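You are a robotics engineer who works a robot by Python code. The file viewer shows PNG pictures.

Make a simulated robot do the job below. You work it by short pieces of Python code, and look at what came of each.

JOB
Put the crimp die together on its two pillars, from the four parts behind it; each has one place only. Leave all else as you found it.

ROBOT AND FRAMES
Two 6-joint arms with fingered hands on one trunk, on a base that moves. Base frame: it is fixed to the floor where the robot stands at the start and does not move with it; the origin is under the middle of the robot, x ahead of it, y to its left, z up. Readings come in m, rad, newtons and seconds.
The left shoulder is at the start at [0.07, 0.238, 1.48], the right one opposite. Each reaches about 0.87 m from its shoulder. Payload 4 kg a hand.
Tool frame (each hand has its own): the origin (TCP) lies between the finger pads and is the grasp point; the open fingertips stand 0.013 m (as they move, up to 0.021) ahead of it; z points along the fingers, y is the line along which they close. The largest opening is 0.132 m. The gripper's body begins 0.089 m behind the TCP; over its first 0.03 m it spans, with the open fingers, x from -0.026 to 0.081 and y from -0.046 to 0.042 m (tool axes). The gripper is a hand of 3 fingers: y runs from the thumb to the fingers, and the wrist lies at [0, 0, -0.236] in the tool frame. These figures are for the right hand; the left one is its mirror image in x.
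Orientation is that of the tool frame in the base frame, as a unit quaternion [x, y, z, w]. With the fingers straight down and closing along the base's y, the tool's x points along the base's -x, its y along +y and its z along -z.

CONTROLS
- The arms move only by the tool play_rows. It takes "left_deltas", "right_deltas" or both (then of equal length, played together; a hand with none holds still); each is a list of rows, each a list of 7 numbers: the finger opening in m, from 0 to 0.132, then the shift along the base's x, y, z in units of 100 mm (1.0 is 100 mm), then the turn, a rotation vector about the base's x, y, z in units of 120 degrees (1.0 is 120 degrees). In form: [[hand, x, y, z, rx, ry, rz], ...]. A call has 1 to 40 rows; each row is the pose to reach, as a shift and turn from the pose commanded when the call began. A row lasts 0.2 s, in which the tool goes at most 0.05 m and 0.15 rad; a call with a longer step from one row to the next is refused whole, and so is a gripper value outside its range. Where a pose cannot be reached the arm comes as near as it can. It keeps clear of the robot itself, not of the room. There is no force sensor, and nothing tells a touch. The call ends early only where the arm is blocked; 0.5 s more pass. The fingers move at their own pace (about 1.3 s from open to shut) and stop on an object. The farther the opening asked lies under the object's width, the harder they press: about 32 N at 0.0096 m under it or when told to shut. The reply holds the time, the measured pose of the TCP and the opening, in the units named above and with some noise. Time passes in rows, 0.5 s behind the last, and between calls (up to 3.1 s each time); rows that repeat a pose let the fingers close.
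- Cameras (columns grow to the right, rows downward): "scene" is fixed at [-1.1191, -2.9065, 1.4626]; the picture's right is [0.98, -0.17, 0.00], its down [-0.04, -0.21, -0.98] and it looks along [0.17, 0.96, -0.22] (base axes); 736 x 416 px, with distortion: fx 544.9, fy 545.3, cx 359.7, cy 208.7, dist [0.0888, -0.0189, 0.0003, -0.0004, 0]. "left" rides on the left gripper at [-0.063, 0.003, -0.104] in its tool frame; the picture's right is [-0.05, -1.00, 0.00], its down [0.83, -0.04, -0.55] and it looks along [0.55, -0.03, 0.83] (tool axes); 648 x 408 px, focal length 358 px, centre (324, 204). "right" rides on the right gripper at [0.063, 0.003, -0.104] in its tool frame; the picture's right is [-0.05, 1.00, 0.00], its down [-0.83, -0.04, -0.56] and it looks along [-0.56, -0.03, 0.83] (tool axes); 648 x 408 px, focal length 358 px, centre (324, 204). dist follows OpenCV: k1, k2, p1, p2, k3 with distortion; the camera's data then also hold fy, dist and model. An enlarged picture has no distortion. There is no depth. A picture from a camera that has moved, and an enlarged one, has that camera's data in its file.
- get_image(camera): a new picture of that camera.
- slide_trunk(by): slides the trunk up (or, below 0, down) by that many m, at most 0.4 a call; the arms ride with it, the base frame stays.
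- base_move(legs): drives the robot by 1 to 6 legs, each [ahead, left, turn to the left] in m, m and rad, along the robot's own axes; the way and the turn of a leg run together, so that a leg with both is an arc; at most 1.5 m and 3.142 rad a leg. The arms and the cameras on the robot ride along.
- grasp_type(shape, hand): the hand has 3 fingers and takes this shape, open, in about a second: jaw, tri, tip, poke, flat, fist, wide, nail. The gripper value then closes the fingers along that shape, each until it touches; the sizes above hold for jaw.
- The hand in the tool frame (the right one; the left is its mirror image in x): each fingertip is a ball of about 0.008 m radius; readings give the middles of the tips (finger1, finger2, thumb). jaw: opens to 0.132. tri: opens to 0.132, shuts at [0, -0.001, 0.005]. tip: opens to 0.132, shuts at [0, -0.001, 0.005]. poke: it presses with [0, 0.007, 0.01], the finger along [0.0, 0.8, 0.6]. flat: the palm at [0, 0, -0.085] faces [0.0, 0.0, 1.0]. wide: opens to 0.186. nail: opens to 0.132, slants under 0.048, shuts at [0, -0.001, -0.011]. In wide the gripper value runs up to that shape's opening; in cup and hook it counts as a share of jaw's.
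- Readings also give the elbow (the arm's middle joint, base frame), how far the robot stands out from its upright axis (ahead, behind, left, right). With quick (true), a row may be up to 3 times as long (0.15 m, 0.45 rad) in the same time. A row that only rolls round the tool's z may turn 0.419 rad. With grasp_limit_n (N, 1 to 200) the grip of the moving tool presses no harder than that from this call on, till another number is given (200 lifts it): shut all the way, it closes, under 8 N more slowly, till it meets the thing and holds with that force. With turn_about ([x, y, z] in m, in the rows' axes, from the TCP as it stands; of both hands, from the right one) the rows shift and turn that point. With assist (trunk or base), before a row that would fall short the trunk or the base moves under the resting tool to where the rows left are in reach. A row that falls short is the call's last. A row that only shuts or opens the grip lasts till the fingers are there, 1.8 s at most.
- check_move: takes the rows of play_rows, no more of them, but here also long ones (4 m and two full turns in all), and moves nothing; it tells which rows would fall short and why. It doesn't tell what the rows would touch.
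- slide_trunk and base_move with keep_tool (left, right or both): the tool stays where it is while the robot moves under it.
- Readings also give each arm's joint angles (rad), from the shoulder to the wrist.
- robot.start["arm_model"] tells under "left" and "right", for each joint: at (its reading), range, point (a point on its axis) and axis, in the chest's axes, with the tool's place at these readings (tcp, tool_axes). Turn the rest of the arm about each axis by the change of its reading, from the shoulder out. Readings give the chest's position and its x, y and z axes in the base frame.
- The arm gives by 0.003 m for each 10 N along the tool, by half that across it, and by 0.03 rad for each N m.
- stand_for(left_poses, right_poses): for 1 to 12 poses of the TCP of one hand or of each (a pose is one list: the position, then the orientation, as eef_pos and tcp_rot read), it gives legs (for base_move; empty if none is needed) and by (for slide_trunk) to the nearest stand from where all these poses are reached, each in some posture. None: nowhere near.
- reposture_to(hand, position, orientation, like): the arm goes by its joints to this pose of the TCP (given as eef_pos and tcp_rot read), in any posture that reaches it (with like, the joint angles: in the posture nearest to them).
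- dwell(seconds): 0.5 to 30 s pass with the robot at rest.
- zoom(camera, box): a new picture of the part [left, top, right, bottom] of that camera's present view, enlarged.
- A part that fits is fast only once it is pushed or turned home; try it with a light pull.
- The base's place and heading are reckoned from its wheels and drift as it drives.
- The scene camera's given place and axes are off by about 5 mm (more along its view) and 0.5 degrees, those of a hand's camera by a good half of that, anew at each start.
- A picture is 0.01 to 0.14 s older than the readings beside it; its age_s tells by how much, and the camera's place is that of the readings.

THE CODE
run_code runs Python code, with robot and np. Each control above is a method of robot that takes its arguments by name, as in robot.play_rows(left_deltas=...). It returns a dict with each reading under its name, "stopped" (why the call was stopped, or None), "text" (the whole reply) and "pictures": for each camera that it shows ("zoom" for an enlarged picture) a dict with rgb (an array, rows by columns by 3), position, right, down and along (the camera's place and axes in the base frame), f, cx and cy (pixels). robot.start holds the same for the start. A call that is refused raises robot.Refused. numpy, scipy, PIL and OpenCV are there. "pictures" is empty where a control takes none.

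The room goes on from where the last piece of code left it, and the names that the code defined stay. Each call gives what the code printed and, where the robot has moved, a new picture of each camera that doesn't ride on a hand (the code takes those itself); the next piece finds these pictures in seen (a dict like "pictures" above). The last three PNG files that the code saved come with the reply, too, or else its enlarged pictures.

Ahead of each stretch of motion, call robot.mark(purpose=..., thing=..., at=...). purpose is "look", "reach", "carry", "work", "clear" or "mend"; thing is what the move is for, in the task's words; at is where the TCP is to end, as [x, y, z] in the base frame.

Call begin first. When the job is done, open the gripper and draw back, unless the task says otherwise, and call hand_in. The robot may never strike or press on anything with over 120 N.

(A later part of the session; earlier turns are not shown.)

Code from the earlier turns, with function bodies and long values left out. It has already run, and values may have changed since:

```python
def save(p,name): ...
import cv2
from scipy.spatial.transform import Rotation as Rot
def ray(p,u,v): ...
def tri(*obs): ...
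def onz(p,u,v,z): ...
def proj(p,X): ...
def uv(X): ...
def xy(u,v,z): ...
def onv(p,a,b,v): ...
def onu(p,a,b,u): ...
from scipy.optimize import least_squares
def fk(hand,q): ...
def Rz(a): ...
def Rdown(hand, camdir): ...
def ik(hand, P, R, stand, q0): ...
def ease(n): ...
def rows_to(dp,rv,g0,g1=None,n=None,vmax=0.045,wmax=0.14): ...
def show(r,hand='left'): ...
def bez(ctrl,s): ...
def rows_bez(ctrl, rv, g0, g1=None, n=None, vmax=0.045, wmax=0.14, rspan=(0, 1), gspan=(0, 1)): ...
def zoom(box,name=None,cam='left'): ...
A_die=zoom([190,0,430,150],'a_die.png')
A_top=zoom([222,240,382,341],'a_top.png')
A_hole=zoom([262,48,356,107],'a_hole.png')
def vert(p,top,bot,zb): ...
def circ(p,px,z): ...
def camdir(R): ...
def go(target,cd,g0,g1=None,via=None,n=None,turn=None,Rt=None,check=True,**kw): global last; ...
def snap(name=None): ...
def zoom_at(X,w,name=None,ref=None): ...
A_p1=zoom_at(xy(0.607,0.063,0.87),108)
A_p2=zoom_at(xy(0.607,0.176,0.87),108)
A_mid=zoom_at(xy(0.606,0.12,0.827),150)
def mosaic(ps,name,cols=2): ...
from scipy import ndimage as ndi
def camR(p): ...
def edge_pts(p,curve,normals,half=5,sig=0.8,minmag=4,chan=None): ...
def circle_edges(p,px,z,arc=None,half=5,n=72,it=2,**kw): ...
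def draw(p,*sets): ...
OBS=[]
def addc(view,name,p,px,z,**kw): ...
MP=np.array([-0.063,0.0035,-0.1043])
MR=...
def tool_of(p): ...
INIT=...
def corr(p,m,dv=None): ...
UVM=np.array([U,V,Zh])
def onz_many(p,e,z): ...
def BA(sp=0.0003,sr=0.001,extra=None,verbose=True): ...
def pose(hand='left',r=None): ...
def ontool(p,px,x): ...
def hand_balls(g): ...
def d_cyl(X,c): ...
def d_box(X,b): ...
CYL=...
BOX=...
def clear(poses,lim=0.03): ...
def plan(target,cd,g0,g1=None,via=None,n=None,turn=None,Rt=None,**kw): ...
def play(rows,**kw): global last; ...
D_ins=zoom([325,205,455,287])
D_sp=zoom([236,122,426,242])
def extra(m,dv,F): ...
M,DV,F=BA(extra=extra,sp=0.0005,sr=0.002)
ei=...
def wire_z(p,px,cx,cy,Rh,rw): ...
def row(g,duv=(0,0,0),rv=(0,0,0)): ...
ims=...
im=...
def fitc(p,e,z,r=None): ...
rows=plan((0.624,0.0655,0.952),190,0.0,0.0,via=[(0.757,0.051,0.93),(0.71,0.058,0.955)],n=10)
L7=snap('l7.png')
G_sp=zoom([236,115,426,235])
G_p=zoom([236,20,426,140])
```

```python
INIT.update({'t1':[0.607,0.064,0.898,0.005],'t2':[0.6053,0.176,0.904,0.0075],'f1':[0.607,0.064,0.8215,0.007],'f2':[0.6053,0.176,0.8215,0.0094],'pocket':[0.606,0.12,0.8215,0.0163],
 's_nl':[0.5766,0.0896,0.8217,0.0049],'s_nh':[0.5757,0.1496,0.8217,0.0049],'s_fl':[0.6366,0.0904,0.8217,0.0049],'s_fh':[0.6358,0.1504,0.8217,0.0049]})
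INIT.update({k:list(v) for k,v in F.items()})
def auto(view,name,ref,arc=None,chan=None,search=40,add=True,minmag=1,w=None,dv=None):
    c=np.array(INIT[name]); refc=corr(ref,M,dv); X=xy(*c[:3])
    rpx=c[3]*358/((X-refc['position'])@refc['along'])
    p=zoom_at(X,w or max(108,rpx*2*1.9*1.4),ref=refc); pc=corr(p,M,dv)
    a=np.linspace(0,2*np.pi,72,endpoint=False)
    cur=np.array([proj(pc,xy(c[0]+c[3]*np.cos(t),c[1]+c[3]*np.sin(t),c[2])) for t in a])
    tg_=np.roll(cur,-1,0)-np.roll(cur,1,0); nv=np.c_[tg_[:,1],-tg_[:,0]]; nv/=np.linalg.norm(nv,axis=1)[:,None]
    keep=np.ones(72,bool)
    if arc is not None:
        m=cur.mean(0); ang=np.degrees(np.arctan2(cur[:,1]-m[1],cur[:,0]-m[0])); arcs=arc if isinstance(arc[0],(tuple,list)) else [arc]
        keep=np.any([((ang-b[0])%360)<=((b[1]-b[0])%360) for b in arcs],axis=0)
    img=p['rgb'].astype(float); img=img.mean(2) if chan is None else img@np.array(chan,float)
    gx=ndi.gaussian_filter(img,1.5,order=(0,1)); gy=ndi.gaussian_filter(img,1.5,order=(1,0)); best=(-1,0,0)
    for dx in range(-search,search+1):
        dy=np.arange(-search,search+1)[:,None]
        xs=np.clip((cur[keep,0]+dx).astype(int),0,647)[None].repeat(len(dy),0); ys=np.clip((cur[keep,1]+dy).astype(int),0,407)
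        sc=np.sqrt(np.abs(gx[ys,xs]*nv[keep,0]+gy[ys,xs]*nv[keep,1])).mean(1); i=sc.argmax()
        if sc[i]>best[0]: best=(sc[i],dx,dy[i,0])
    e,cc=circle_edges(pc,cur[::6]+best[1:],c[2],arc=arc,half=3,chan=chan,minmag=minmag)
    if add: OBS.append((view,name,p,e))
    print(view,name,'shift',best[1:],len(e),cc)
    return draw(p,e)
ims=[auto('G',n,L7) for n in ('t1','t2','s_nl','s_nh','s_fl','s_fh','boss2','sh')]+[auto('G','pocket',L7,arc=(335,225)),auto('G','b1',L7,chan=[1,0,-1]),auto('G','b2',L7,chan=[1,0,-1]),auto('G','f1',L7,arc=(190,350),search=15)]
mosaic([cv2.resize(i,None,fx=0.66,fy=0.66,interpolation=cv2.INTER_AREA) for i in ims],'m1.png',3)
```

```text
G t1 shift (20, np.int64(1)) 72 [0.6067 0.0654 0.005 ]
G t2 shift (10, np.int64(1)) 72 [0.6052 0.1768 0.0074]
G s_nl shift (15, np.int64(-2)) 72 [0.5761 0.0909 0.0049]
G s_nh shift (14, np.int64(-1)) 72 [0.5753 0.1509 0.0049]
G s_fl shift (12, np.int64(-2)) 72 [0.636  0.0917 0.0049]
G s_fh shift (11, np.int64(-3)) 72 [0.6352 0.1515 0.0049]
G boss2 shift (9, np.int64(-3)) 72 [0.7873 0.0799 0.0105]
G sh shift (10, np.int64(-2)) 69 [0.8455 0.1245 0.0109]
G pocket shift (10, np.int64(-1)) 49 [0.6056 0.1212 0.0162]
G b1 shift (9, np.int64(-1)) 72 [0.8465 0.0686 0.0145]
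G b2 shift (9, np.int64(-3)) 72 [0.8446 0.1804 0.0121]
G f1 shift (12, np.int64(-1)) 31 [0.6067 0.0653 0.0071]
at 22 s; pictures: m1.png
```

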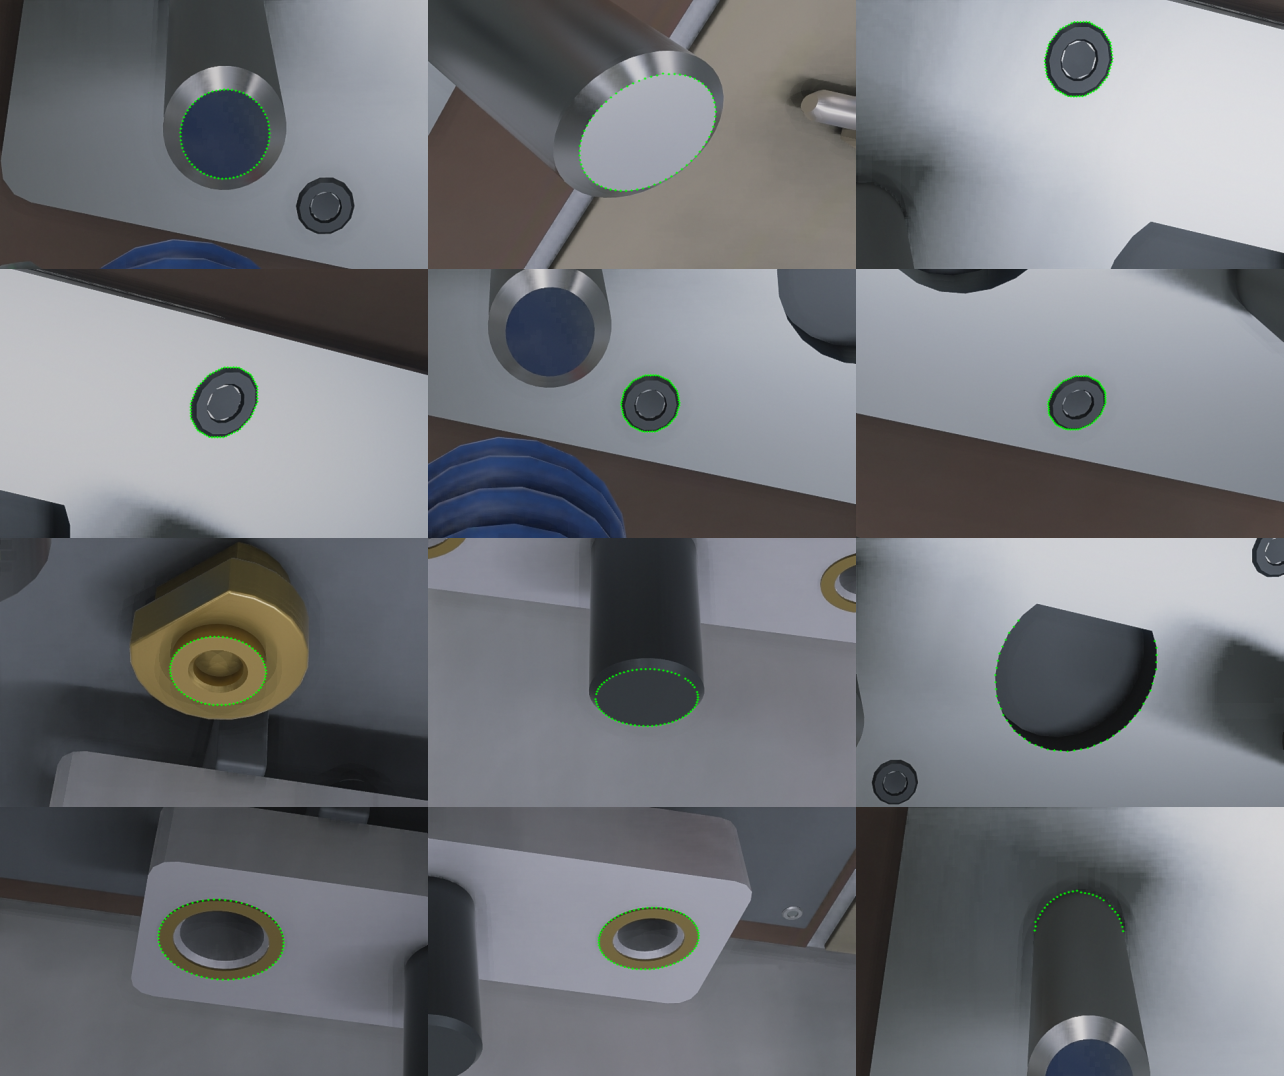

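```python
def extra(m,dv,F):
    r=[(F['boss2'][2]-F['boss'][2])/0.0001,(F['b1'][2]-F['b2'][2])/0.0002,(F['r2'][2]-F['r3'][2])/0.0002,(F['k2'][2]-F['k3'][2])/0.0002]
    r+=list((F['t1'][:2]-F['f1'][:2])/0.0001)+list((F['t2'][:2]-F['f2'][:2])/0.0001)
    r+=[(F[k][2]-F['pocket'][2])/0.0001 for k in ('f1','f2')]+[(F[k][2]-F['s_nl'][2])/0.0001 for k in ('s_nh','s_fl','s_fh')]+[(F['s_nl'][2]-F['pocket'][2]-0.0002)/0.0003]
    return np.array(r)
M,DV,F=BA(extra=extra,sp=0.0006,sr=0.002); INIT.update({k:list(v) for k,v in F.items()})
def spring_model(p,c,ztop,ro,ri,mask):
    # 3D edge points (relative to the spring's foot, bench axes) and picture normals, from a view of the standing spring
    img=ndi.gaussian_filter(p['rgb'].astype(float),(1,1,0)); 
    gx=ndi.sobel(img,1); gy=ndi.sobel(img,0); k=np.argmax(gx**2+gy**2,2)[...,None]; gx=np.take_along_axis(gx,k,2)[...,0]; gy=np.take_along_axis(gy,k,2)[...,0]
    ed=cv2.Canny(gx.astype(np.int16),gy.astype(np.int16),25,50,L2gradient=True)>0
    ys,xs=np.nonzero(ed&mask); px=np.c_[xs+0.5,ys+0.5]; nv=np.c_[gx[ys,xs],gy[ys,xs]]; nv/=np.linalg.norm(nv,axis=1)[:,None]
    w=onz_many(p,px,ztop); rad=np.linalg.norm(w[:,:2]-c[:2],axis=1); o=uv(p['position']); d=w-o
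    a=(d[:,:2]**2).sum(1); b=d[:,:2]@(o[:2]-c[:2]); cc=((o[:2]-c[:2])**2).sum()-ro**2; disc=b*b-a*cc
    t=(-b-np.sqrt(np.maximum(disc,0)))/a; side=o+d*t[:,None]
    top=(np.abs(rad-ri)<0.0008)|(np.abs(rad-ro)<0.0008); sd=(rad>ro+0.0008)&(disc>-a*(2*ro*0.0006))&(side[:,2]>c[2])&(side[:,2]<ztop)
    X=np.where(top[:,None],w,side); k=top|sd
    return X[k][::3]-c,nv[k][::3],px[k][::3]
def proj_many(p,Xuv):
    d=Xuv@UVM-p['position']; zc=d@p['along']; return np.c_[p['cx']+p['f']*(d@p['right'])/zc,p['cy']+p['f']*(d@p['down'])/zc]
def track(p,X,nv,x0,mask=None,halves=(12,8,5,3,3),prior=(0.003,0.1),minmag=1.5):
    x=np.array(x0,float); x0=x.copy(); T=lambda x:X@Rot.from_rotvec(x[3:]).as_matrix().T+x[:3]
    for h in halves:
        cur=proj_many(p,T(x)); idx=[];es=[]
        for i,(c,n_) in enumerate(zip(cur,nv)):
            if mask is not None and not(0<=c[0]<648 and 0<=c[1]<408 and mask[int(c[1]),int(c[0])]): continue
            e=edge_pts(p,[c],[n_],half=h,minmag=minmag)
            if len(e): idx.append(i);es.append(e[0])
        es=np.array(es)
        sol=least_squares(lambda x:np.r_[((proj_many(p,T(x)[idx])-es)*nv[idx]).sum(1),(x[:3]-x0[:3])/prior[0],(x[3:]-x0[3:])/prior[1]],x,loss='cauchy',f_scale=max(0.7,h/4),x_scale=[1e-3]*3+[0.02]*3); x=sol.x
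    print('matched',len(idx),'of',len(X),'median px',np.median(np.abs(sol.fun[:-6])))
    return x,proj_many(p,T(x))
def bluemask(p,it=4):
    a=p['rgb'].astype(float); return ndi.binary_dilation(ndi.binary_closing(a[...,2]>1.45*a[...,0]+3,iterations=4),iterations=it)
pD=corr(D_sp,M,DV['D']); cD=fitc(pD,ei,0.847); print('pre-grasp',cD)
foot=np.array([cD[0],cD[1],F['r3'][2]])
Xb,nb,pxb=spring_model(pD,foot,0.847,0.0133,cD[2],bluemask(D_sp))
pG=corr(G_sp,M,DV['G']); P,R=tool_of(L7)
x0=np.r_[uv(P)+[0,0,foot[2]-0.8407],0,0,0]
# start from the top ring as seen now
ct=circ(pG,[(203,283),(365,280),(283,216),(283,353)],x0[2]+0.847-foot[2]); x0[:2]=ct[:2]+[0,0.0012]; x0[3]=0.03
xs_,pp=track(pG,Xb,nb,x0,mask=bluemask(G_sp)); print('foot',xs_[:3],'rot deg',np.degrees(xs_[3:]),'start',x0)
mosaic([draw(D_sp,pxb),draw(G_sp,pp)],'m1.png')
```

```text
A b1 rms mm 0.056; B b1 rms mm 0.061; A b2 rms mm 0.063; B b2 rms mm 0.058; A boss rms mm 0.034; B boss rms mm 0.016; A sh rms mm 0.064; B sh rms mm 0.022; C boss2 rms mm 0.025; C b1 rms mm 0.069; D b1 rms mm 0.041; D boss2 rms mm 0.034; A t1 rms mm 0.022; A t2 rms mm 0.017; A f1 rms mm 0.045; A f2 rms mm 0.063; A pocket rms mm 0.049; A s_nl rms mm 0.05; A s_nh rms mm 0.041; A s_fl rms mm 0.046; A s_fh rms mm 0.048; G t1 rms mm 0.012; G t2 rms mm 0.023; G s_nl rms mm 0.044; G s_nh rms mm 0.044; G s_fl rms mm 0.044; G s_fh rms mm 0.054; G boss2 rms mm 0.06; G sh rms mm 0.045; G pocket rms mm 0.046; G b1 rms mm 0.095; G b2 rms mm 0.093; G f1 rms mm 0.083; A r2 [ 0.19 -0.12]; B r2 [-0.03  0.09]; A r3 [0.07 0.2 ]; B r3 [-0.07 -0.19]; A k2 [-0.01  0.16]; B k2 [-0.03 -0.06]; A k3 [-0.15  0.07]; B k3 [ 0.03 -0.01]; D r3 [-0.06  0.05]; D k3 [ 0.05 -0.04]; 
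cost 39.94009592109873 mount [-1.2865 -0.1236  1.0509  5.2084 -0.4411 -2.0625] sd [0.8674 0.8242 2.4954 1.3135 1.9164 2.6338]
A [ 0.5949  0.5945  0.1968 -0.592  -2.9563 -0.118 ]
B [-0.0465  0.4434  0.0567  0.3081  1.5731  0.0555]
C [-0.0001 -0.4054  0.2372  0.149  -0.4307 -0.5479]
D [-0.3     0.1918 -0.2517  0.0764  4.6649  1.6999]
G [-0.201  -0.8404 -0.3016  0.4152 -1.3935 -0.6948]
b1 [0.8468 0.0674 0.8476 0.0147] sd mm [0.8  0.74 2.57 0.05]
b2 [0.8453 0.1796 0.8476 0.0121] sd mm [0.95 0.89 2.58 0.05]
boss [0.7537 0.1199 0.8314 0.0105] sd mm [0.79 0.75 2.58 0.04]
boss2 [0.7876 0.0788 0.8314 0.0105] sd mm [0.75 0.71 2.58 0.04]
f1 [0.6063 0.0643 0.8202 0.007 ] sd mm [0.86 0.83 2.63 0.07]
f2 [0.6048 0.1765 0.8202 0.0095] sd mm [0.98 0.96 2.63 0.12]
k2 [0.9087 0.2594 0.7961] sd mm [1.37 1.16 2.67]
k3 [ 0.9122 -0.0105  0.7961] sd mm [1.09 0.88 2.67]
pocket [0.6054 0.1204 0.8202 0.0163] sd mm [0.91 0.88 2.63 0.07]
r2 [0.8827 0.2424 0.805 ] sd mm [1.24 1.08 2.65]
r3 [0.8858 0.0057 0.8049] sd mm [0.97 0.81 2.64]
s_fh [0.635  0.1508 0.8205 0.0049] sd mm [0.92 0.89 2.63 0.04]
s_fl [0.6357 0.0908 0.8205 0.0049] sd mm [0.84 0.81 2.63 0.04]
s_nh [0.575  0.1501 0.8205 0.0049] sd mm [0.99 0.97 2.63 0.04]
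s_nl [0.5757 0.09   0.8205 0.0049] sd mm [0.92 0.9  2.63 0.04]
sh [0.846  0.1235 0.8834 0.011 ] sd mm [0.85 0.8  2.56 0.04]
t1 [0.6063 0.0644 0.8965 0.005 ] sd mm [0.85 0.82 2.58 0.03]
t2 [0.6049 0.1764 0.9024 0.0075] sd mm [0.98 0.95 2.56 0.04]
pre-grasp [0.7567 0.0491 0.0078]
matched 2701 of 3081 median px 0.9322422710454921
foot [0.6228 0.0637 0.9168] rot deg [ 1.3965 -0.5692 -2.2918] start [0.622  0.0637 0.917  0.03   0.     0.    ]
at 22 s; pictures: m1.png
```

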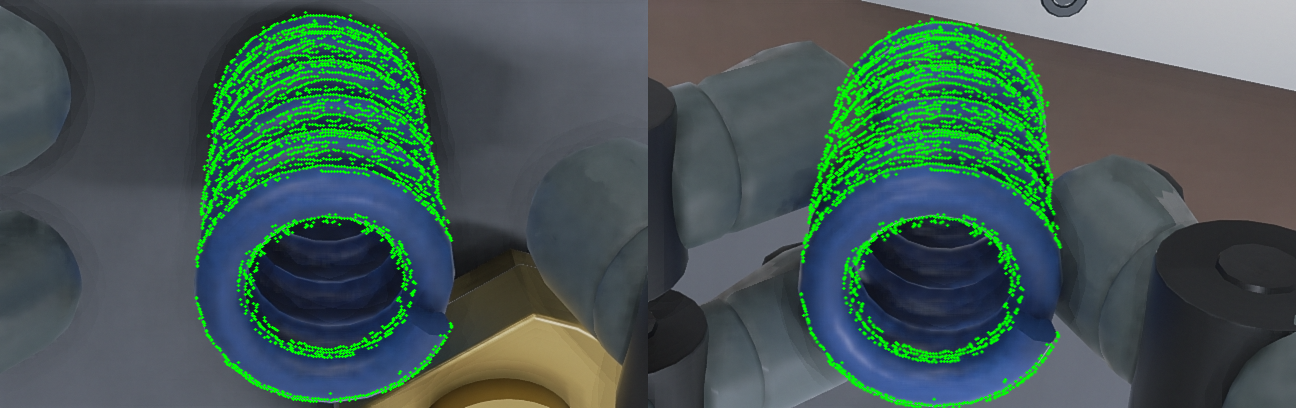

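```python
def spring_model(p,c,ztop,ro,ri,mask,th=(50,90)):
    img=ndi.gaussian_filter(p['rgb'].astype(float),(1,1,0)); 
    gx=ndi.sobel(img[...,0],1)*0; gy=gx.copy()
    for k in range(3):
        a=ndi.sobel(img[...,k],1); b=ndi.sobel(img[...,k],0); m=a*a+b*b>gx*gx+gy*gy; gx[m]=a[m]; gy[m]=b[m]
    ed=cv2.Canny(gx.astype(np.int16),gy.astype(np.int16),*th,L2gradient=True)>0
    ys,xs=np.nonzero(ed&mask); px=np.c_[xs+0.5,ys+0.5]; nv=np.c_[gx[ys,xs],gy[ys,xs]]; nv/=np.linalg.norm(nv,axis=1)[:,None]
    good=[edge_pts(p,[a],[b],half=3,minmag=1.5) for a,b in zip(px,nv)]; k=np.array([len(g)>0 for g in good]); px=np.array([g[0] for g in good if len(g)]); nv=nv[k]
    w=onz_many(p,px,ztop); rad=np.linalg.norm(w[:,:2]-c[:2],axis=1); o=uv(p['position']); d=w-o
    a=(d[:,:2]**2).sum(1); b=d[:,:2]@(o[:2]-c[:2]); cc=((o[:2]-c[:2])**2).sum()-ro**2; disc=b*b-a*cc
    t=(-b-np.sqrt(np.maximum(disc,0)))/a; side=o+d*t[:,None]
    top=(np.abs(rad-ri)<0.0008)|(np.abs(rad-ro)<0.0008); sd=(rad>ro+0.0008)&(disc>-a*(2*ro*0.0006))&(side[:,2]>c[2])&(side[:,2]<ztop)
    X=np.where(top[:,None],w,side); k=top|sd
    return X[k][::3]-c,nv[k][::3],px[k][::3]
Xb,nb,pxb=spring_model(pD,foot,0.846,0.0133,0.0079,bluemask(D_sp),th=(25,45)) if False else (None,None,None)
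cD=fitc(pD,ei,0.846); foot=np.array([cD[0],cD[1],F['r3'][2]])
Xb,nb,pxb=spring_model(pD,foot,0.846,0.0133,cD[2],bluemask(D_sp),th=(22,40))
xs_,pp=track(pG,Xb,nb,x0,mask=bluemask(G_sp),halves=(8,6,4,3,3)); print('foot',xs_[:3],'rot deg',np.degrees(xs_[3:]))
mosaic([draw(D_sp,pxb),draw(G_sp,pp)],'m1.png')
print('tool',uv(P),'pillar',F['t1'])
```

```text
matched 1710 of 2166 median px 1.1275759815119981
foot [0.6204 0.0627 0.9187] rot deg [0.3326 1.9299 0.1336]
tool [0.6238 0.0653 0.9528] pillar [0.6063 0.0644 0.8965 0.005 ]
at 22 s; pictures: m1.png
```

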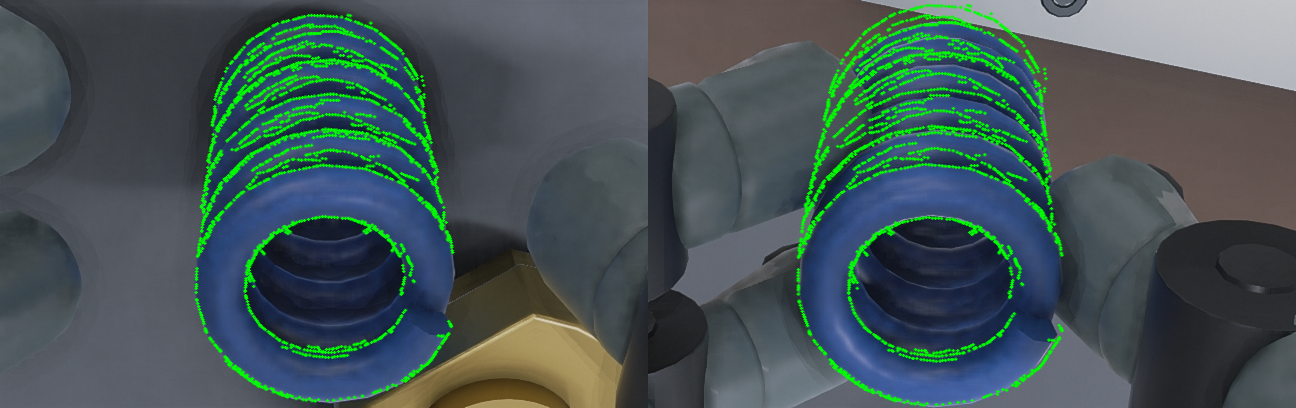

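```python
def hue_ch(p,col):
    a=p['rgb'].astype(float)+4
    return (a[...,2]-a[...,0])/(a[...,2]+a[...,0]) if col=='blue' else (a[...,0]-a[...,1])/(a[...,1]+a[...,0])
def dense_model(p,c,ztop,ro,ri,col,thr=0.2):
    m=ndi.binary_dilation(ndi.binary_opening(hue_ch(p,col)>thr,iterations=3),iterations=5)
    ys,xs=np.nonzero(m); k=(ys%2==0)&(xs%2==0); px=np.c_[xs[k]+0.5,ys[k]+0.5]
    w=onz_many(p,px,ztop); rad=np.linalg.norm(w[:,:2]-c[:2],axis=1); o=uv(p['position']); d=w-o
    a=(d[:,:2]**2).sum(1); b=d[:,:2]@(o[:2]-c[:2]); cc=((o[:2]-c[:2])**2).sum()-ro**2; disc=b*b-a*cc
    side=o+d*((-b-np.sqrt(np.maximum(disc,0)))/a)[:,None]
    top=(rad>ri-0.0006)&(rad<ro+0.0008); sd=~top&(rad>ro)&(disc>-a*(2*ro*0.001))&(side[:,2]>c[2]-0.002)&(side[:,2]<ztop+0.001)
    k=top|sd; return np.where(top[:,None],w,side)[k]-c,px[k]
def feats(p,col,s):
    g=np.log(p['rgb'].astype(float)[...,2 if col=='blue' else 0]+8); h=np.clip(hue_ch(p,col),0.08,0.3)
    return [ndi.gaussian_filter(g,s)-ndi.gaussian_filter(g,s*2.5+2),ndi.gaussian_filter(h,s)*2]
def samp(fs,px): return np.concatenate([ndi.map_coordinates(f,[px[:,1]-0.5,px[:,0]-0.5],order=1,mode='nearest') for f in fs])
def dense_track(p0,X,px0,p,x0,col,thr=0.2):
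    x=np.array(x0,float); x0=x.copy(); T=lambda x:X@Rot.from_rotvec(x[3:]).as_matrix().T+x[:3]
    m=ndi.binary_dilation(ndi.binary_opening(hue_ch(p,col)>thr,iterations=3),iterations=5)
    for s_ in (8,5,3,1.5,1.0):
        f0=feats(p0,col,s_); f1=feats(p,col,s_); cur=proj_many(p,T(x)).astype(int)
        k=(cur[:,0]>0)&(cur[:,0]<647)&(cur[:,1]>0)&(cur[:,1]<407); k[k]=m[cur[k,1],cur[k,0]]
        ref=samp(f0,px0[k])
        sol=least_squares(lambda x:np.r_[samp(f1,proj_many(p,T(x)[k]))-ref,(x[:3]-x0[:3])*20,(x[3:]-x0[3:])*0.5],x,loss='cauchy',f_scale=0.06,x_scale=[1e-3]*3+[0.02]*3,diff_step=None); x=sol.x
    print('pts',k.sum(),'median',np.median(np.abs(sol.fun)))
    return x
Xd,pxd=dense_model(pD,foot,0.846,0.0133,cD[2],'blue')
xs_=dense_track(pD,Xd,pxd,pG,np.r_[0.6228,0.0637,0.917,0.025,0,0],'blue'); print('foot',xs_[:3],'rot deg',np.degrees(xs_[3:]))
pp=proj_many(pG,Xb@Rot.from_rotvec(xs_[3:]).as_matrix().T+xs_[:3])
mosaic([draw(D_sp,pxb[::3]),draw(G_sp,pp[::3])],'m1.png')
```

```text
pts 16426 median 0.012238475762842987
foot [0.6235 0.0637 0.9165] rot deg [ 1.3313 -0.5242 -3.9993]
at 22 s; pictures: m1.png
```

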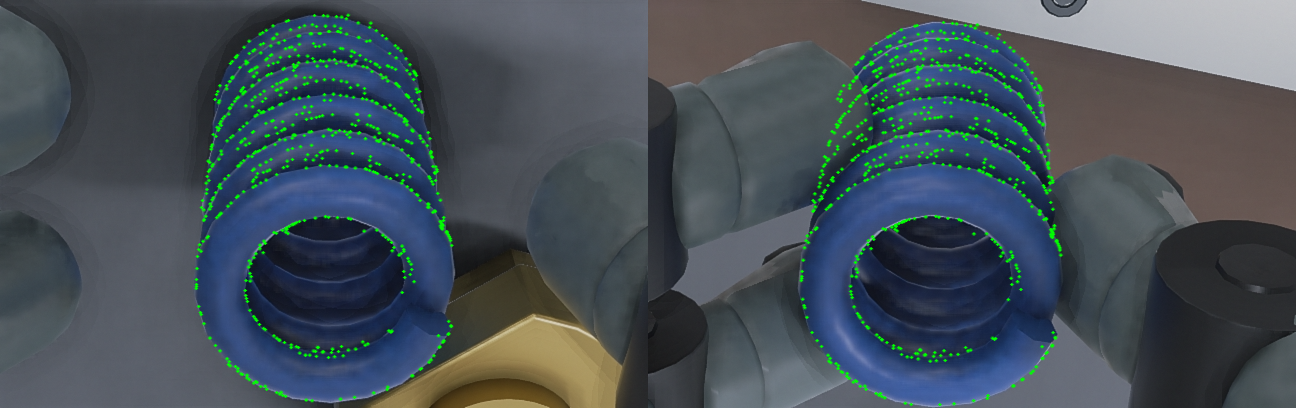

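```python
def tool_corr(p,dv):
    # tool pose in the adjusted frame (bench axes)
    q=corr(p,M,dv); Rc=camR(q)@Rot.from_rotvec(-M[3:]).as_matrix(); R=Rc@MR.T
    return uv(q['position']-R@(MP+M[:3])),UVM@R
Pt,Rt_=tool_corr(L7,DV['G']); rv=-np.r_[xs_[3:5],0]
def delta_for(Pt,pt,goal,rv): return np.array(goal)+Rot.from_rotvec(rv).as_matrix()@(Pt-pt)-Pt
d=delta_for(Pt,xs_[:3],[0.6063,0.0644,0.899],rv); print(Pt,d)
rows=rows_bez([xy(d[0],d[1],-0.004),xy(*d)],xy(*rv),0.0,n=4)
robot.mark(purpose='carry',thing='blue spring',at=list(xy(*(Pt+d))))
play(rows)
L8=snap('l8.png'); H_sp=zoom([236,115,426,235]); H_p=zoom([236,60,426,180]); mosaic([H_p,H_sp],'m1.png',1)
ims=[auto('H',n,L8) for n in ('s_nl','s_nh','s_fh')]+[auto('H','pocket',L8,arc=(335,225)),auto('H','b1',L8,chan=[1,0,-1]),auto('H','f1',L8,arc=(190,350),search=15)]
mosaic([cv2.resize(i,None,fx=0.66,fy=0.66,interpolation=cv2.INTER_AREA) for i in ims],'m2.png',3)
```

```text
[0.624  0.0645 0.9526] [-0.0169  0.0015 -0.0175]
t 22.9 stopped None uvz [0.6068 0.0667 0.9349] (read [0.6067 0.0662 0.9358] ) c -170.2 tool z [-0.009  -0.0234 -0.9997] grip 0.0158 tips [[-0.0115, 0.0157, 0.0053], [0.0117, 0.0156, 0.0045], [0.0002, -0.0171, 0.0039]] q [-0.162, -0.154, 0.0, 1.859, -0.126, -1.689, -0.841] chest z 1.4787
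H s_nl shift (8, np.int64(-6)) 72 [0.5751 0.0905 0.0049]
H s_nh shift (6, np.int64(-5)) 72 [0.5744 0.1505 0.0049]
H s_fh shift (5, np.int64(-5)) 72 [0.6343 0.1511 0.005 ]
H pocket shift (5, np.int64(-4)) 50 [0.6047 0.1208 0.0162]
H b1 shift (2, np.int64(-3)) 72 [0.8458 0.0676 0.0147]
H f1 shift (7, np.int64(-8)) 29 [0.6053 0.0649 0.007 ]
at 23 s; pictures: scene, l8.png, m1.png, m2.png
```

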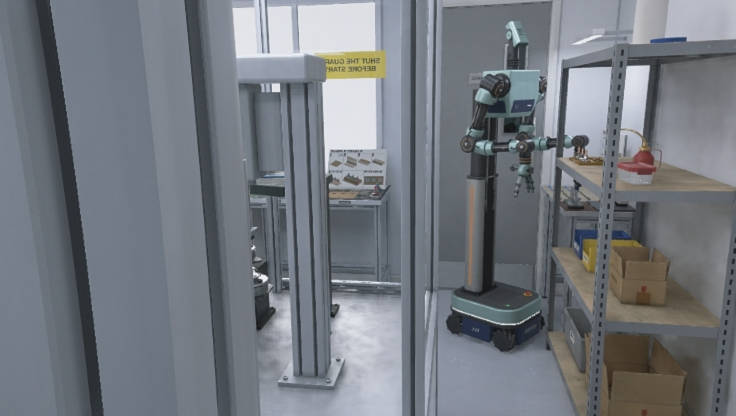

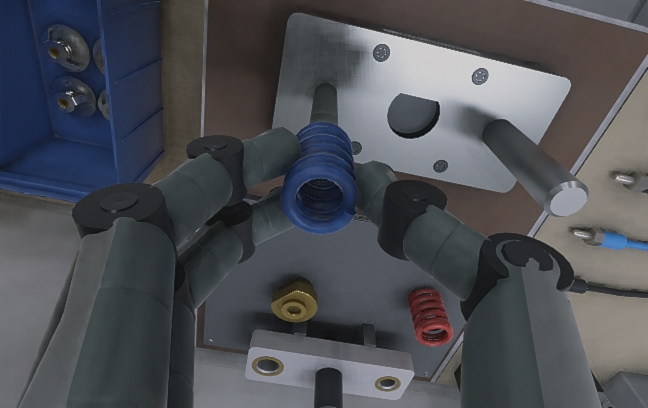

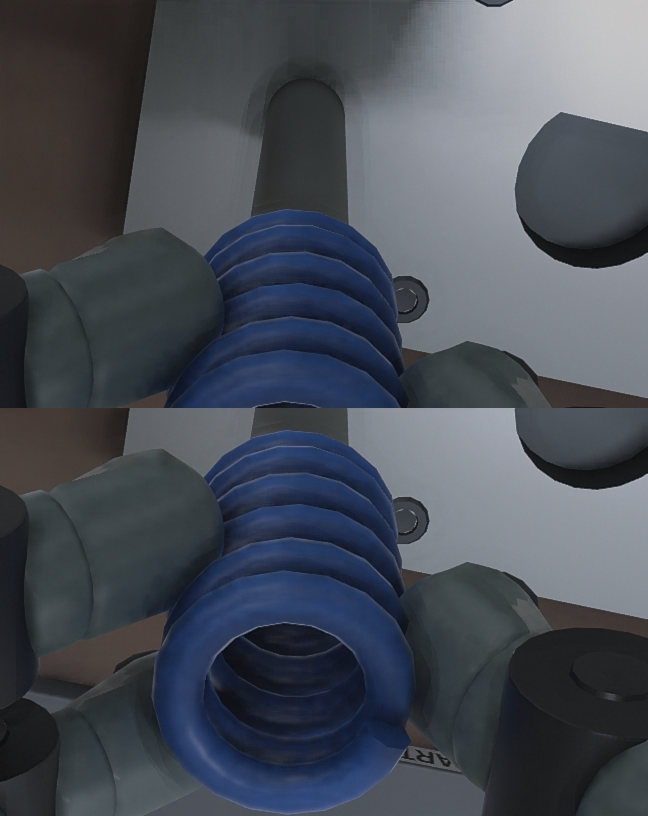

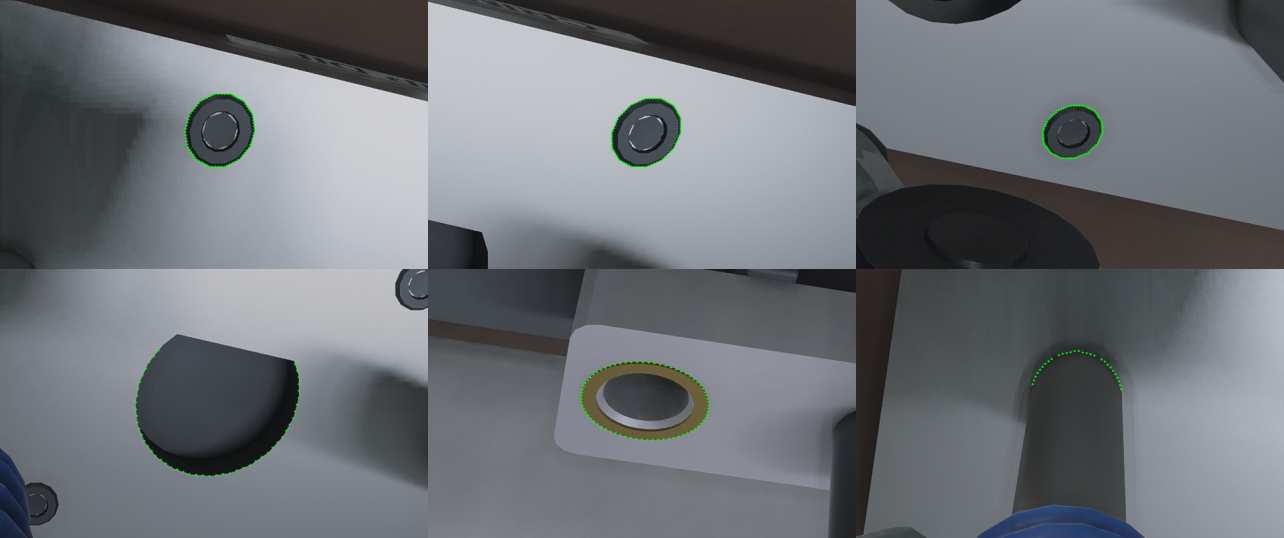

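```python
print(auto('H','t2',L8) is None)
def locate(view,sp=0.001,sr=0.003):
    ob=[o for o in OBS if o[0]==view]
    def f(dv):
        r=[dv[:3]/sp,dv[3:]/sr]
        for v,n,p,e in ob:
            c=F[n]; w=onz_many(corr(p,M,dv),e,c[2]); dist=np.linalg.norm(xy(*c[:3])-p['position'])
            r.append((np.linalg.norm(w[:,:2]-c[:2],axis=1)-c[3])/(dist*0.0004)*np.sqrt(6/len(e)))
        return np.concatenate(r)
    sol=least_squares(f,np.zeros(6),x_scale=1e-3); DV[view]=sol.x; print(view,'view correction',sol.x*1000,'cost',round(sol.cost,1)); return sol.x
locate('H')
xs_=dense_track(pD,Xd,pxd,corr(H_sp,M,DV['H']),np.r_[0.6063,0.0644,0.899,0,0,-0.07],'blue'); print('foot',xs_[:3],'rot deg',np.degrees(xs_[3:]),'pillar',F['t1'])
Pt,Rt_=tool_corr(L8,DV['H']); print(Pt)
```

```text
H t2 shift (7, np.int64(-8)) 72 [0.6041 0.1765 0.0075]
False
H view correction [ 0.7378 -0.8434  0.6273 -0.0262  1.4754  1.6502] cost 8.4
pts 16410 median 0.011561392959287538
foot [0.6068 0.0646 0.8994] rot deg [-0.2972 -0.1606 -3.3444] pillar [0.6063 0.0644 0.8965 0.005 ]
[0.6076 0.0662 0.9355]
at 23 s; pictures: 154_zoom.png
```

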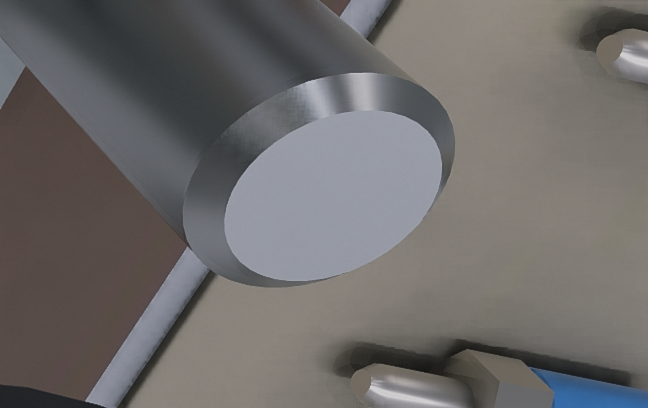

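```python
zs=[0.003,0.007,0.013,0.025,0.042,0.058,0.07,0.0765,0.079]
robot.mark(purpose='carry',thing='blue spring',at=list(xy(0.607,0.066,0.8565)))
play([row(0.0,(-0.0005,-0.0002,-z),(0.003,0.002,0)) for z in zs])
L9=snap('l9.png'); I_sp=zoom([236,115,426,235],'m1.png')
```

```text
t 25.0 stopped None uvz [0.6074 0.0654 0.8559] (read [0.6068 0.0661 0.857 ] ) c -170.23 tool z [-0.0077 -0.0248 -0.9997] grip 0.0158 tips [[-0.0115, 0.0157, 0.0053], [0.0117, 0.0156, 0.0045], [0.0002, -0.0171, 0.0039]] q [-0.138, -0.115, 0.0, 1.59, -0.089, -1.447, -0.806] chest z 1.4787
at 25 s; pictures: scene, l9.png, m1.png
```

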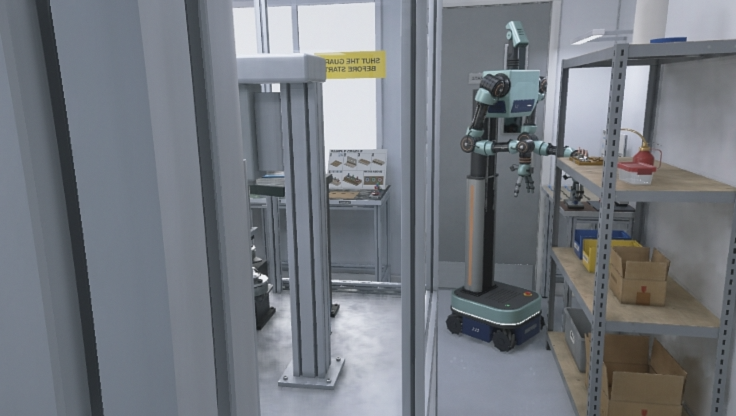

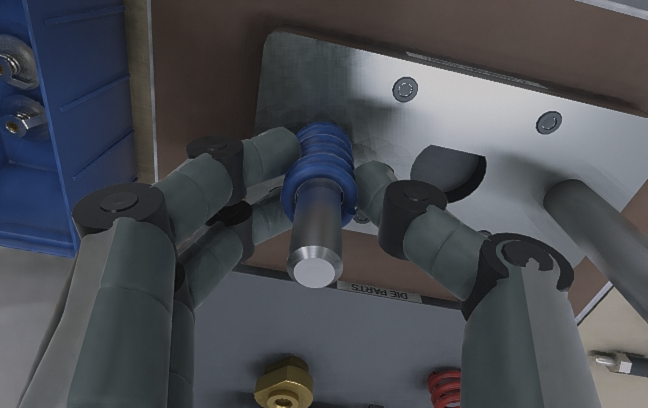

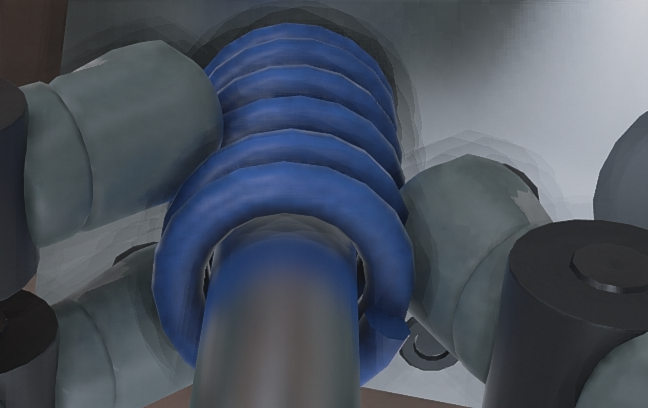

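```python
CYL['blue']=[0.6063,0.0644,0.0135,0.865]; CYL['thin']=[0.6063,0.0644,0.007,0.8965]; CYL['thick']=[0.6049,0.1764,0.0095,0.9024]
CYL['insert']=[0.7876,0.0788,0.02,0.8274]; CYL['shank']=[0.846,0.1235,0.0125,0.8834]; BOX['plate']=[0.8212,0.048,0.827,0.8715,0.199,0.8476]; BOX['bar1']=[0.819,0.082,0.8,0.875,0.094,0.827]
pc=corr(D_ins,M,DV['D']); a,b=onz_many(pc,[(339,47),(55,203)],0.827); print('flat',a,b,np.degrees(np.arctan2(*(b-a)[[1,0]])))
pp=corr(A_top,M,DV['A']); print('plate edge',onz_many(pp,[(70,175),(590,192)],0.8473))
for cd in (144,147,150,153):
    a=np.radians(cd-90); c_=np.radians(cd)
    T=(0.7876+0.0015*np.cos(a)+0.002*np.cos(c_),0.0788+0.0015*np.sin(a)+0.002*np.sin(c_),0.828)
    print(cd,np.round(T,4),clear([(xy(*T),Rdown('left',cd),0.042)]))
```

```text
flat [0.7679 0.0774 0.827 ] [0.7886 0.0591 0.827 ] -41.38860646162486
plate edge [[0.822  0.0538 0.8473]
 [0.8196 0.1941 0.8473]]
144 [0.7869 0.0812 0.828 ] {'insert': 1.7, 'shank': 2.2, 'plate': 0.2, 'bar1': 9.9, 'tray': 9.0}
147 [0.7867 0.0811 0.828 ] {'insert': 1.7, 'shank': 4.7, 'plate': 2.0, 'bar1': 11.6, 'tray': 9.0}
150 [0.7866 0.0811 0.828 ] {'insert': 1.7, 'shank': 7.3, 'plate': 3.8, 'bar1': 13.3, 'tray': 9.0}
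153 [0.7865 0.081  0.828 ] {'insert': 1.7, 'shank': 10.1, 'plate': 5.7, 'bar1': 14.9, 'tray': 9.0}
at 25 s; pictures: none, as the robot has not moved
```

```python
robot.mark(purpose='clear',thing='blue spring',at=list(xy(0.607,0.066,0.8565)))
rows=plan((0.7866,0.0811,0.848),150,0.042,0.042,via=[(0.67,0.076,0.875),(0.76,0.081,0.895)],n=9,rspan=(0.15,0.9))
```

```text
9 rows, clearance mm {'insert': 10.4, 'shank': 9.5, 'thin': 13.9, 'blue': 7.4, 'plate': 9.9, 'bar1': 19.0, 'tray': 29.0, 'die': 21.0} | every row is in reach
at 25 s; pictures: scene
```

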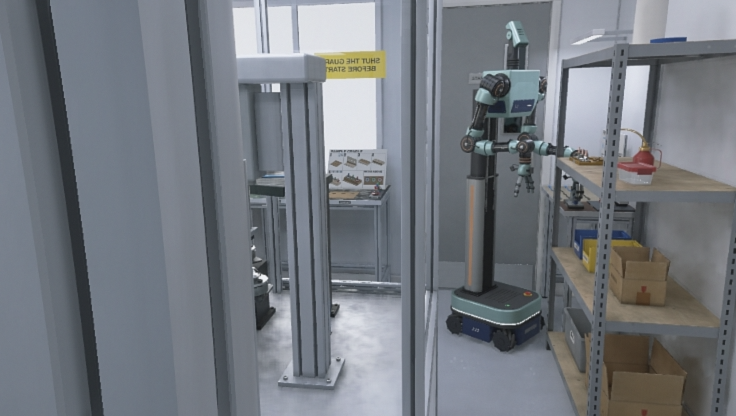

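```python
robot.mark(purpose='clear',thing='blue spring',at=list(xy(0.607,0.066,0.8565)))
play([row(0.042)])
robot.mark(purpose='reach',thing='brass die insert',at=list(xy(0.7866,0.0811,0.848)))
play(rows)
L10=snap('l10.png')
ims=[auto('J','boss2',L10,minmag=0.7),auto('J','b1',L10,chan=[1,0,-1]),auto('J','sh',L10,minmag=0.7)]
J_ins=zoom_at(xy(0.7876,0.0788,0.825),200); mosaic(ims+[J_ins],'m1.png')
```

```text
t 26.4 stopped None uvz [0.6079 0.0651 0.8554] (read [0.6079 0.0672 0.8554] ) c -170.17 tool z [-0.0087 -0.0259 -0.9996] grip 0.0406 tips [[-0.0118, 0.0291, 0.0065], [0.012, 0.0288, 0.0056], [-0.0009, -0.03, 0.0039]] q [-0.138, -0.113, 0.0, 1.588, -0.087, -1.443, -0.806] chest z 1.4787
Traceback (most recent call last):
  File "code40", line 5, in <module>
    play(rows)
    ~~~~^^^^^^
  File "code22", line 37, in play
    last=robot.play_rows(left_deltas=rows,**kw); P,R=pose()
Refused: row 5 steps farther than a row can; nothing moved
at 26 s; pictures: scene
```

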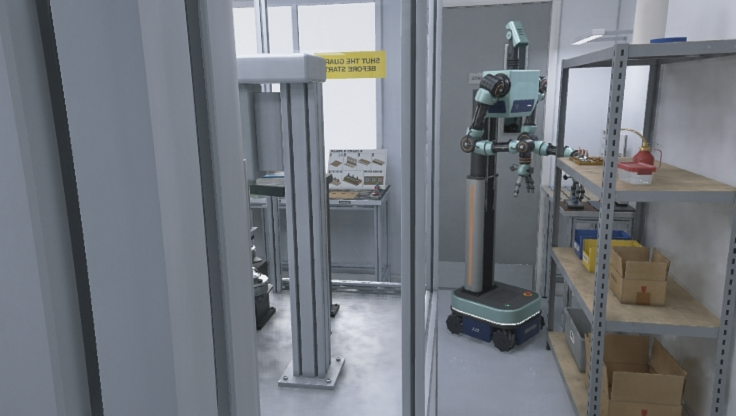

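```python
rows=plan((0.7866,0.0811,0.848),150,0.042,0.042,via=[(0.67,0.076,0.875),(0.76,0.081,0.895)],rspan=(0.1,0.92))
robot.mark(purpose='reach',thing='brass die insert',at=list(xy(0.7866,0.0811,0.848)))
play(rows)
L10=snap('l10.png')
ims=[auto('J','boss2',L10,minmag=0.7),auto('J','b1',L10,chan=[1,0,-1])]
J_ins=zoom_at(xy(0.7876,0.0788,0.825),200); J_sh=zoom_at(xy(*F['sh'][:3]),200); mosaic(ims+[J_ins,J_sh],'m1.png')
```

```text
10 rows, clearance mm {'insert': 10.4, 'shank': 9.5, 'thin': 14.3, 'blue': 7.8, 'plate': 9.9, 'bar1': 19.0, 'tray': 29.0, 'die': 20.5} | every row is in reach
t 28.8 stopped None uvz [0.7882 0.0816 0.8483] (read [0.7877 0.0827 0.8475] ) c 150.3 tool z [-0.0015  0.0048 -1.    ] grip 0.0408 tips [[-0.0118, 0.0291, 0.0065], [0.012, 0.0288, 0.0056], [-0.0009, -0.03, 0.0039]] q [0.358, 0.129, 0.0, 0.96, 0.12, -1.326, -1.566] chest z 1.4786
J boss2 shift (-10, np.int64(9)) 71 [0.788  0.0777 0.0106]
J b1 shift (-7, np.int64(8)) 66 [0.8478 0.066  0.0146]
at 29 s; pictures: scene, l10.png, m1.png
```

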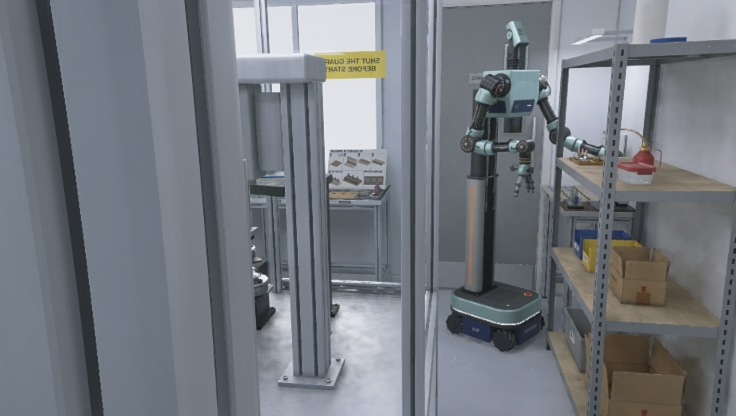

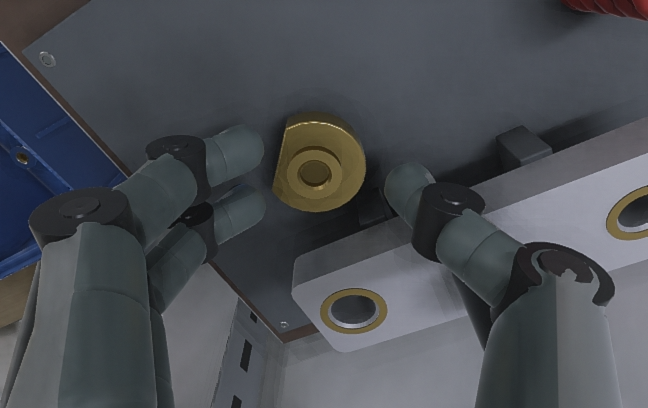

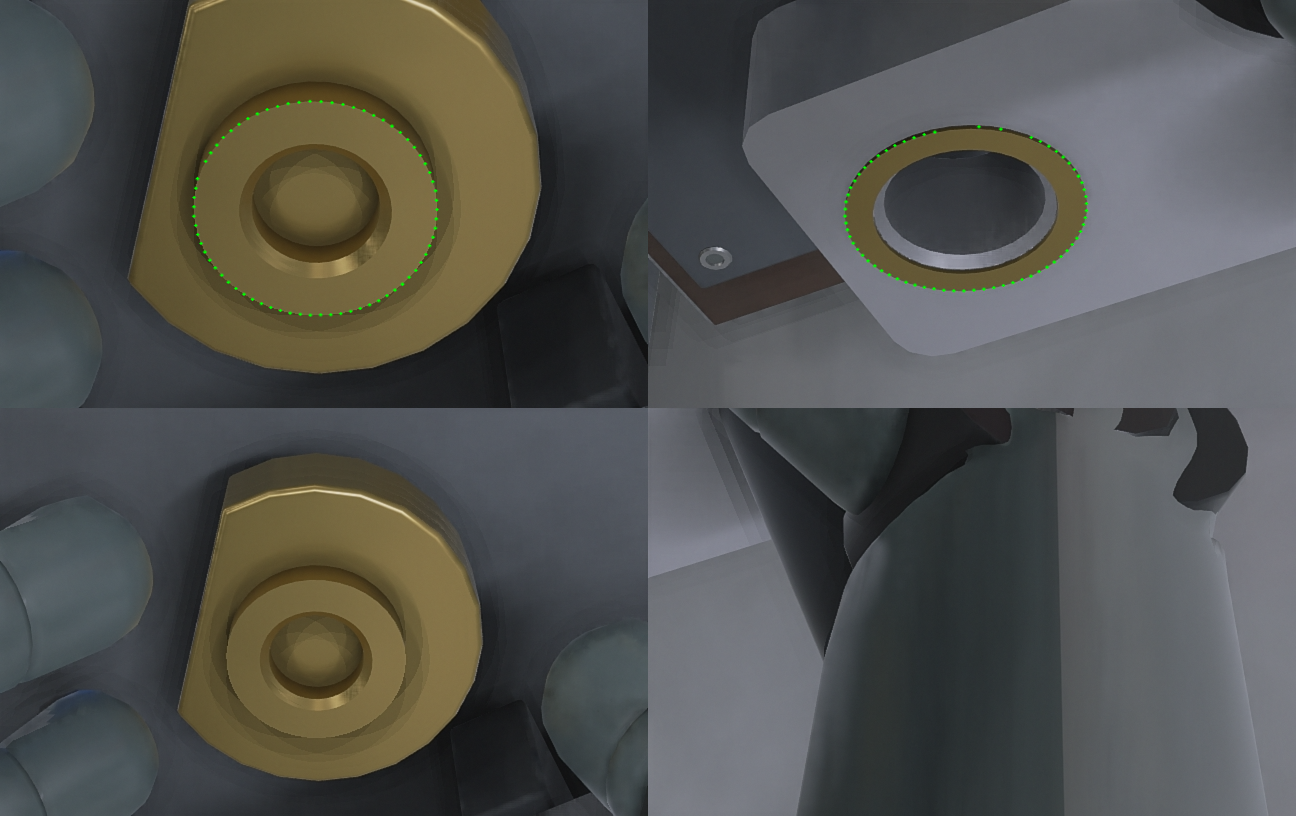

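```python
auto('J','b2',L10,chan=[1,0,-1],arc=(80,270),w=108)
locate('J'); Pt,Rt_=tool_corr(L10,DV['J']); print(Pt,Rt_[:,2])
d=np.array([0.7868,0.081,0.828])-Pt; rv=np.cross(Rt_[:,2],[0,0,-1]); print(d,rv)
if np.abs(d[:2]).max()<0.004:
    robot.mark(purpose='reach',thing='brass die insert',at=list(xy(0.7868,0.081,0.828)))
    play([row(0.042,(d[0],d[1],d[2]*0.3),rv),row(0.042,(d[0],d[1],d[2]*0.75),rv),row(0.042,d,rv)])
    L11=snap('l11.png'); K_ins=zoom_at(xy(0.7876,0.0788,0.825),220,'m1.png')
```

```text
J b2 shift (-12, np.int64(16)) 36 [0.8462 0.1791 0.0124]
J view correction [ 0.4101  0.8172 -0.3471  1.4048  2.4355  1.0959] cost 19.8
[0.788  0.0826 0.8478] [-0.0043  0.0053 -1.    ]
[-0.0012 -0.0016 -0.0198] [-0.0053 -0.0043 -0.    ]
t 29.7 stopped None uvz [0.7856 0.0808 0.827 ] (read [0.7848 0.0822 0.8282] ) c 150.38 tool z [ 0.0003 -0.0036 -1.    ] grip 0.0408 tips [[-0.0118, 0.0291, 0.0065], [0.012, 0.0288, 0.0056], [-0.0009, -0.03, 0.0039]] q [0.384, 0.122, 0.0, 0.853, 0.122, -1.239, -1.576] chest z 1.4786
at 30 s; pictures: scene, l11.png, m1.png
```

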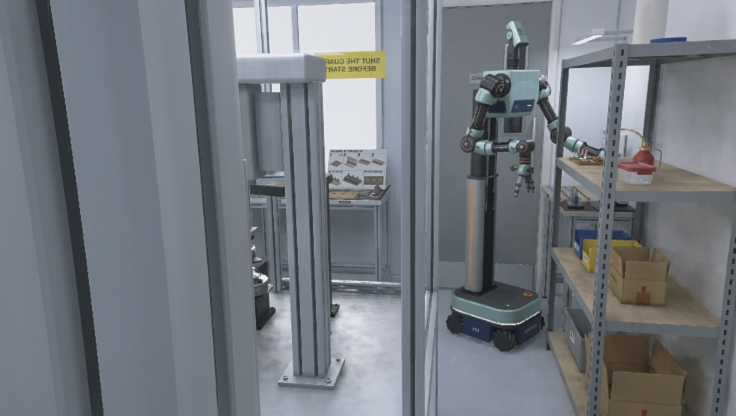

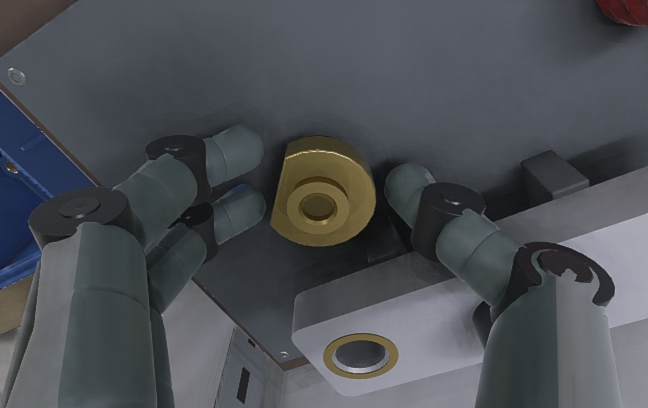

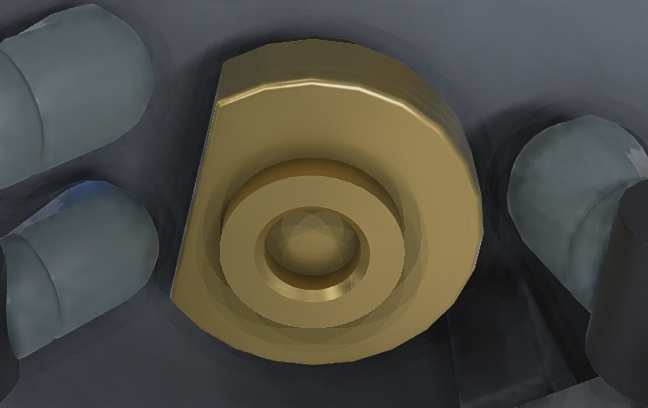

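```python
imK=auto('K','boss2',L11,minmag=0.7); imK2=auto('K','b1',L11,chan=[1,0,-1])
d=(0.0013,-0.0008,0)
robot.mark(purpose='reach',thing='brass die insert',at=list(xy(0.7875,0.0802,0.828)))
play([row(0.038,d),row(0.0,d)],grasp_limit_n=25)
L12=snap('l12.png'); K2_ins=zoom_at(xy(0.7876,0.0788,0.825),220); mosaic([K_ins,K2_ins],'m1.png')
```

```text
K boss2 shift (-14, np.int64(3)) 72 [0.7874 0.0777 0.0105]
K b1 shift (-10, np.int64(1)) 59 [0.8466 0.0662 0.0145]
t 30.8 stopped None uvz [0.787  0.0782 0.8279] (read [0.7857 0.0816 0.8274] ) c 150.34 tool z [-0.0007 -0.003  -1.    ] grip 0.0325 tips [[-0.0121, 0.0193, 0.0063], [0.011, 0.0272, 0.0053], [-0.0007, -0.0285, 0.0034]] q [0.393, 0.12, 0.0, 0.838, 0.12, -1.234, -1.576] chest z 1.4786
at 31 s; pictures: scene, l12.png, m1.png
```

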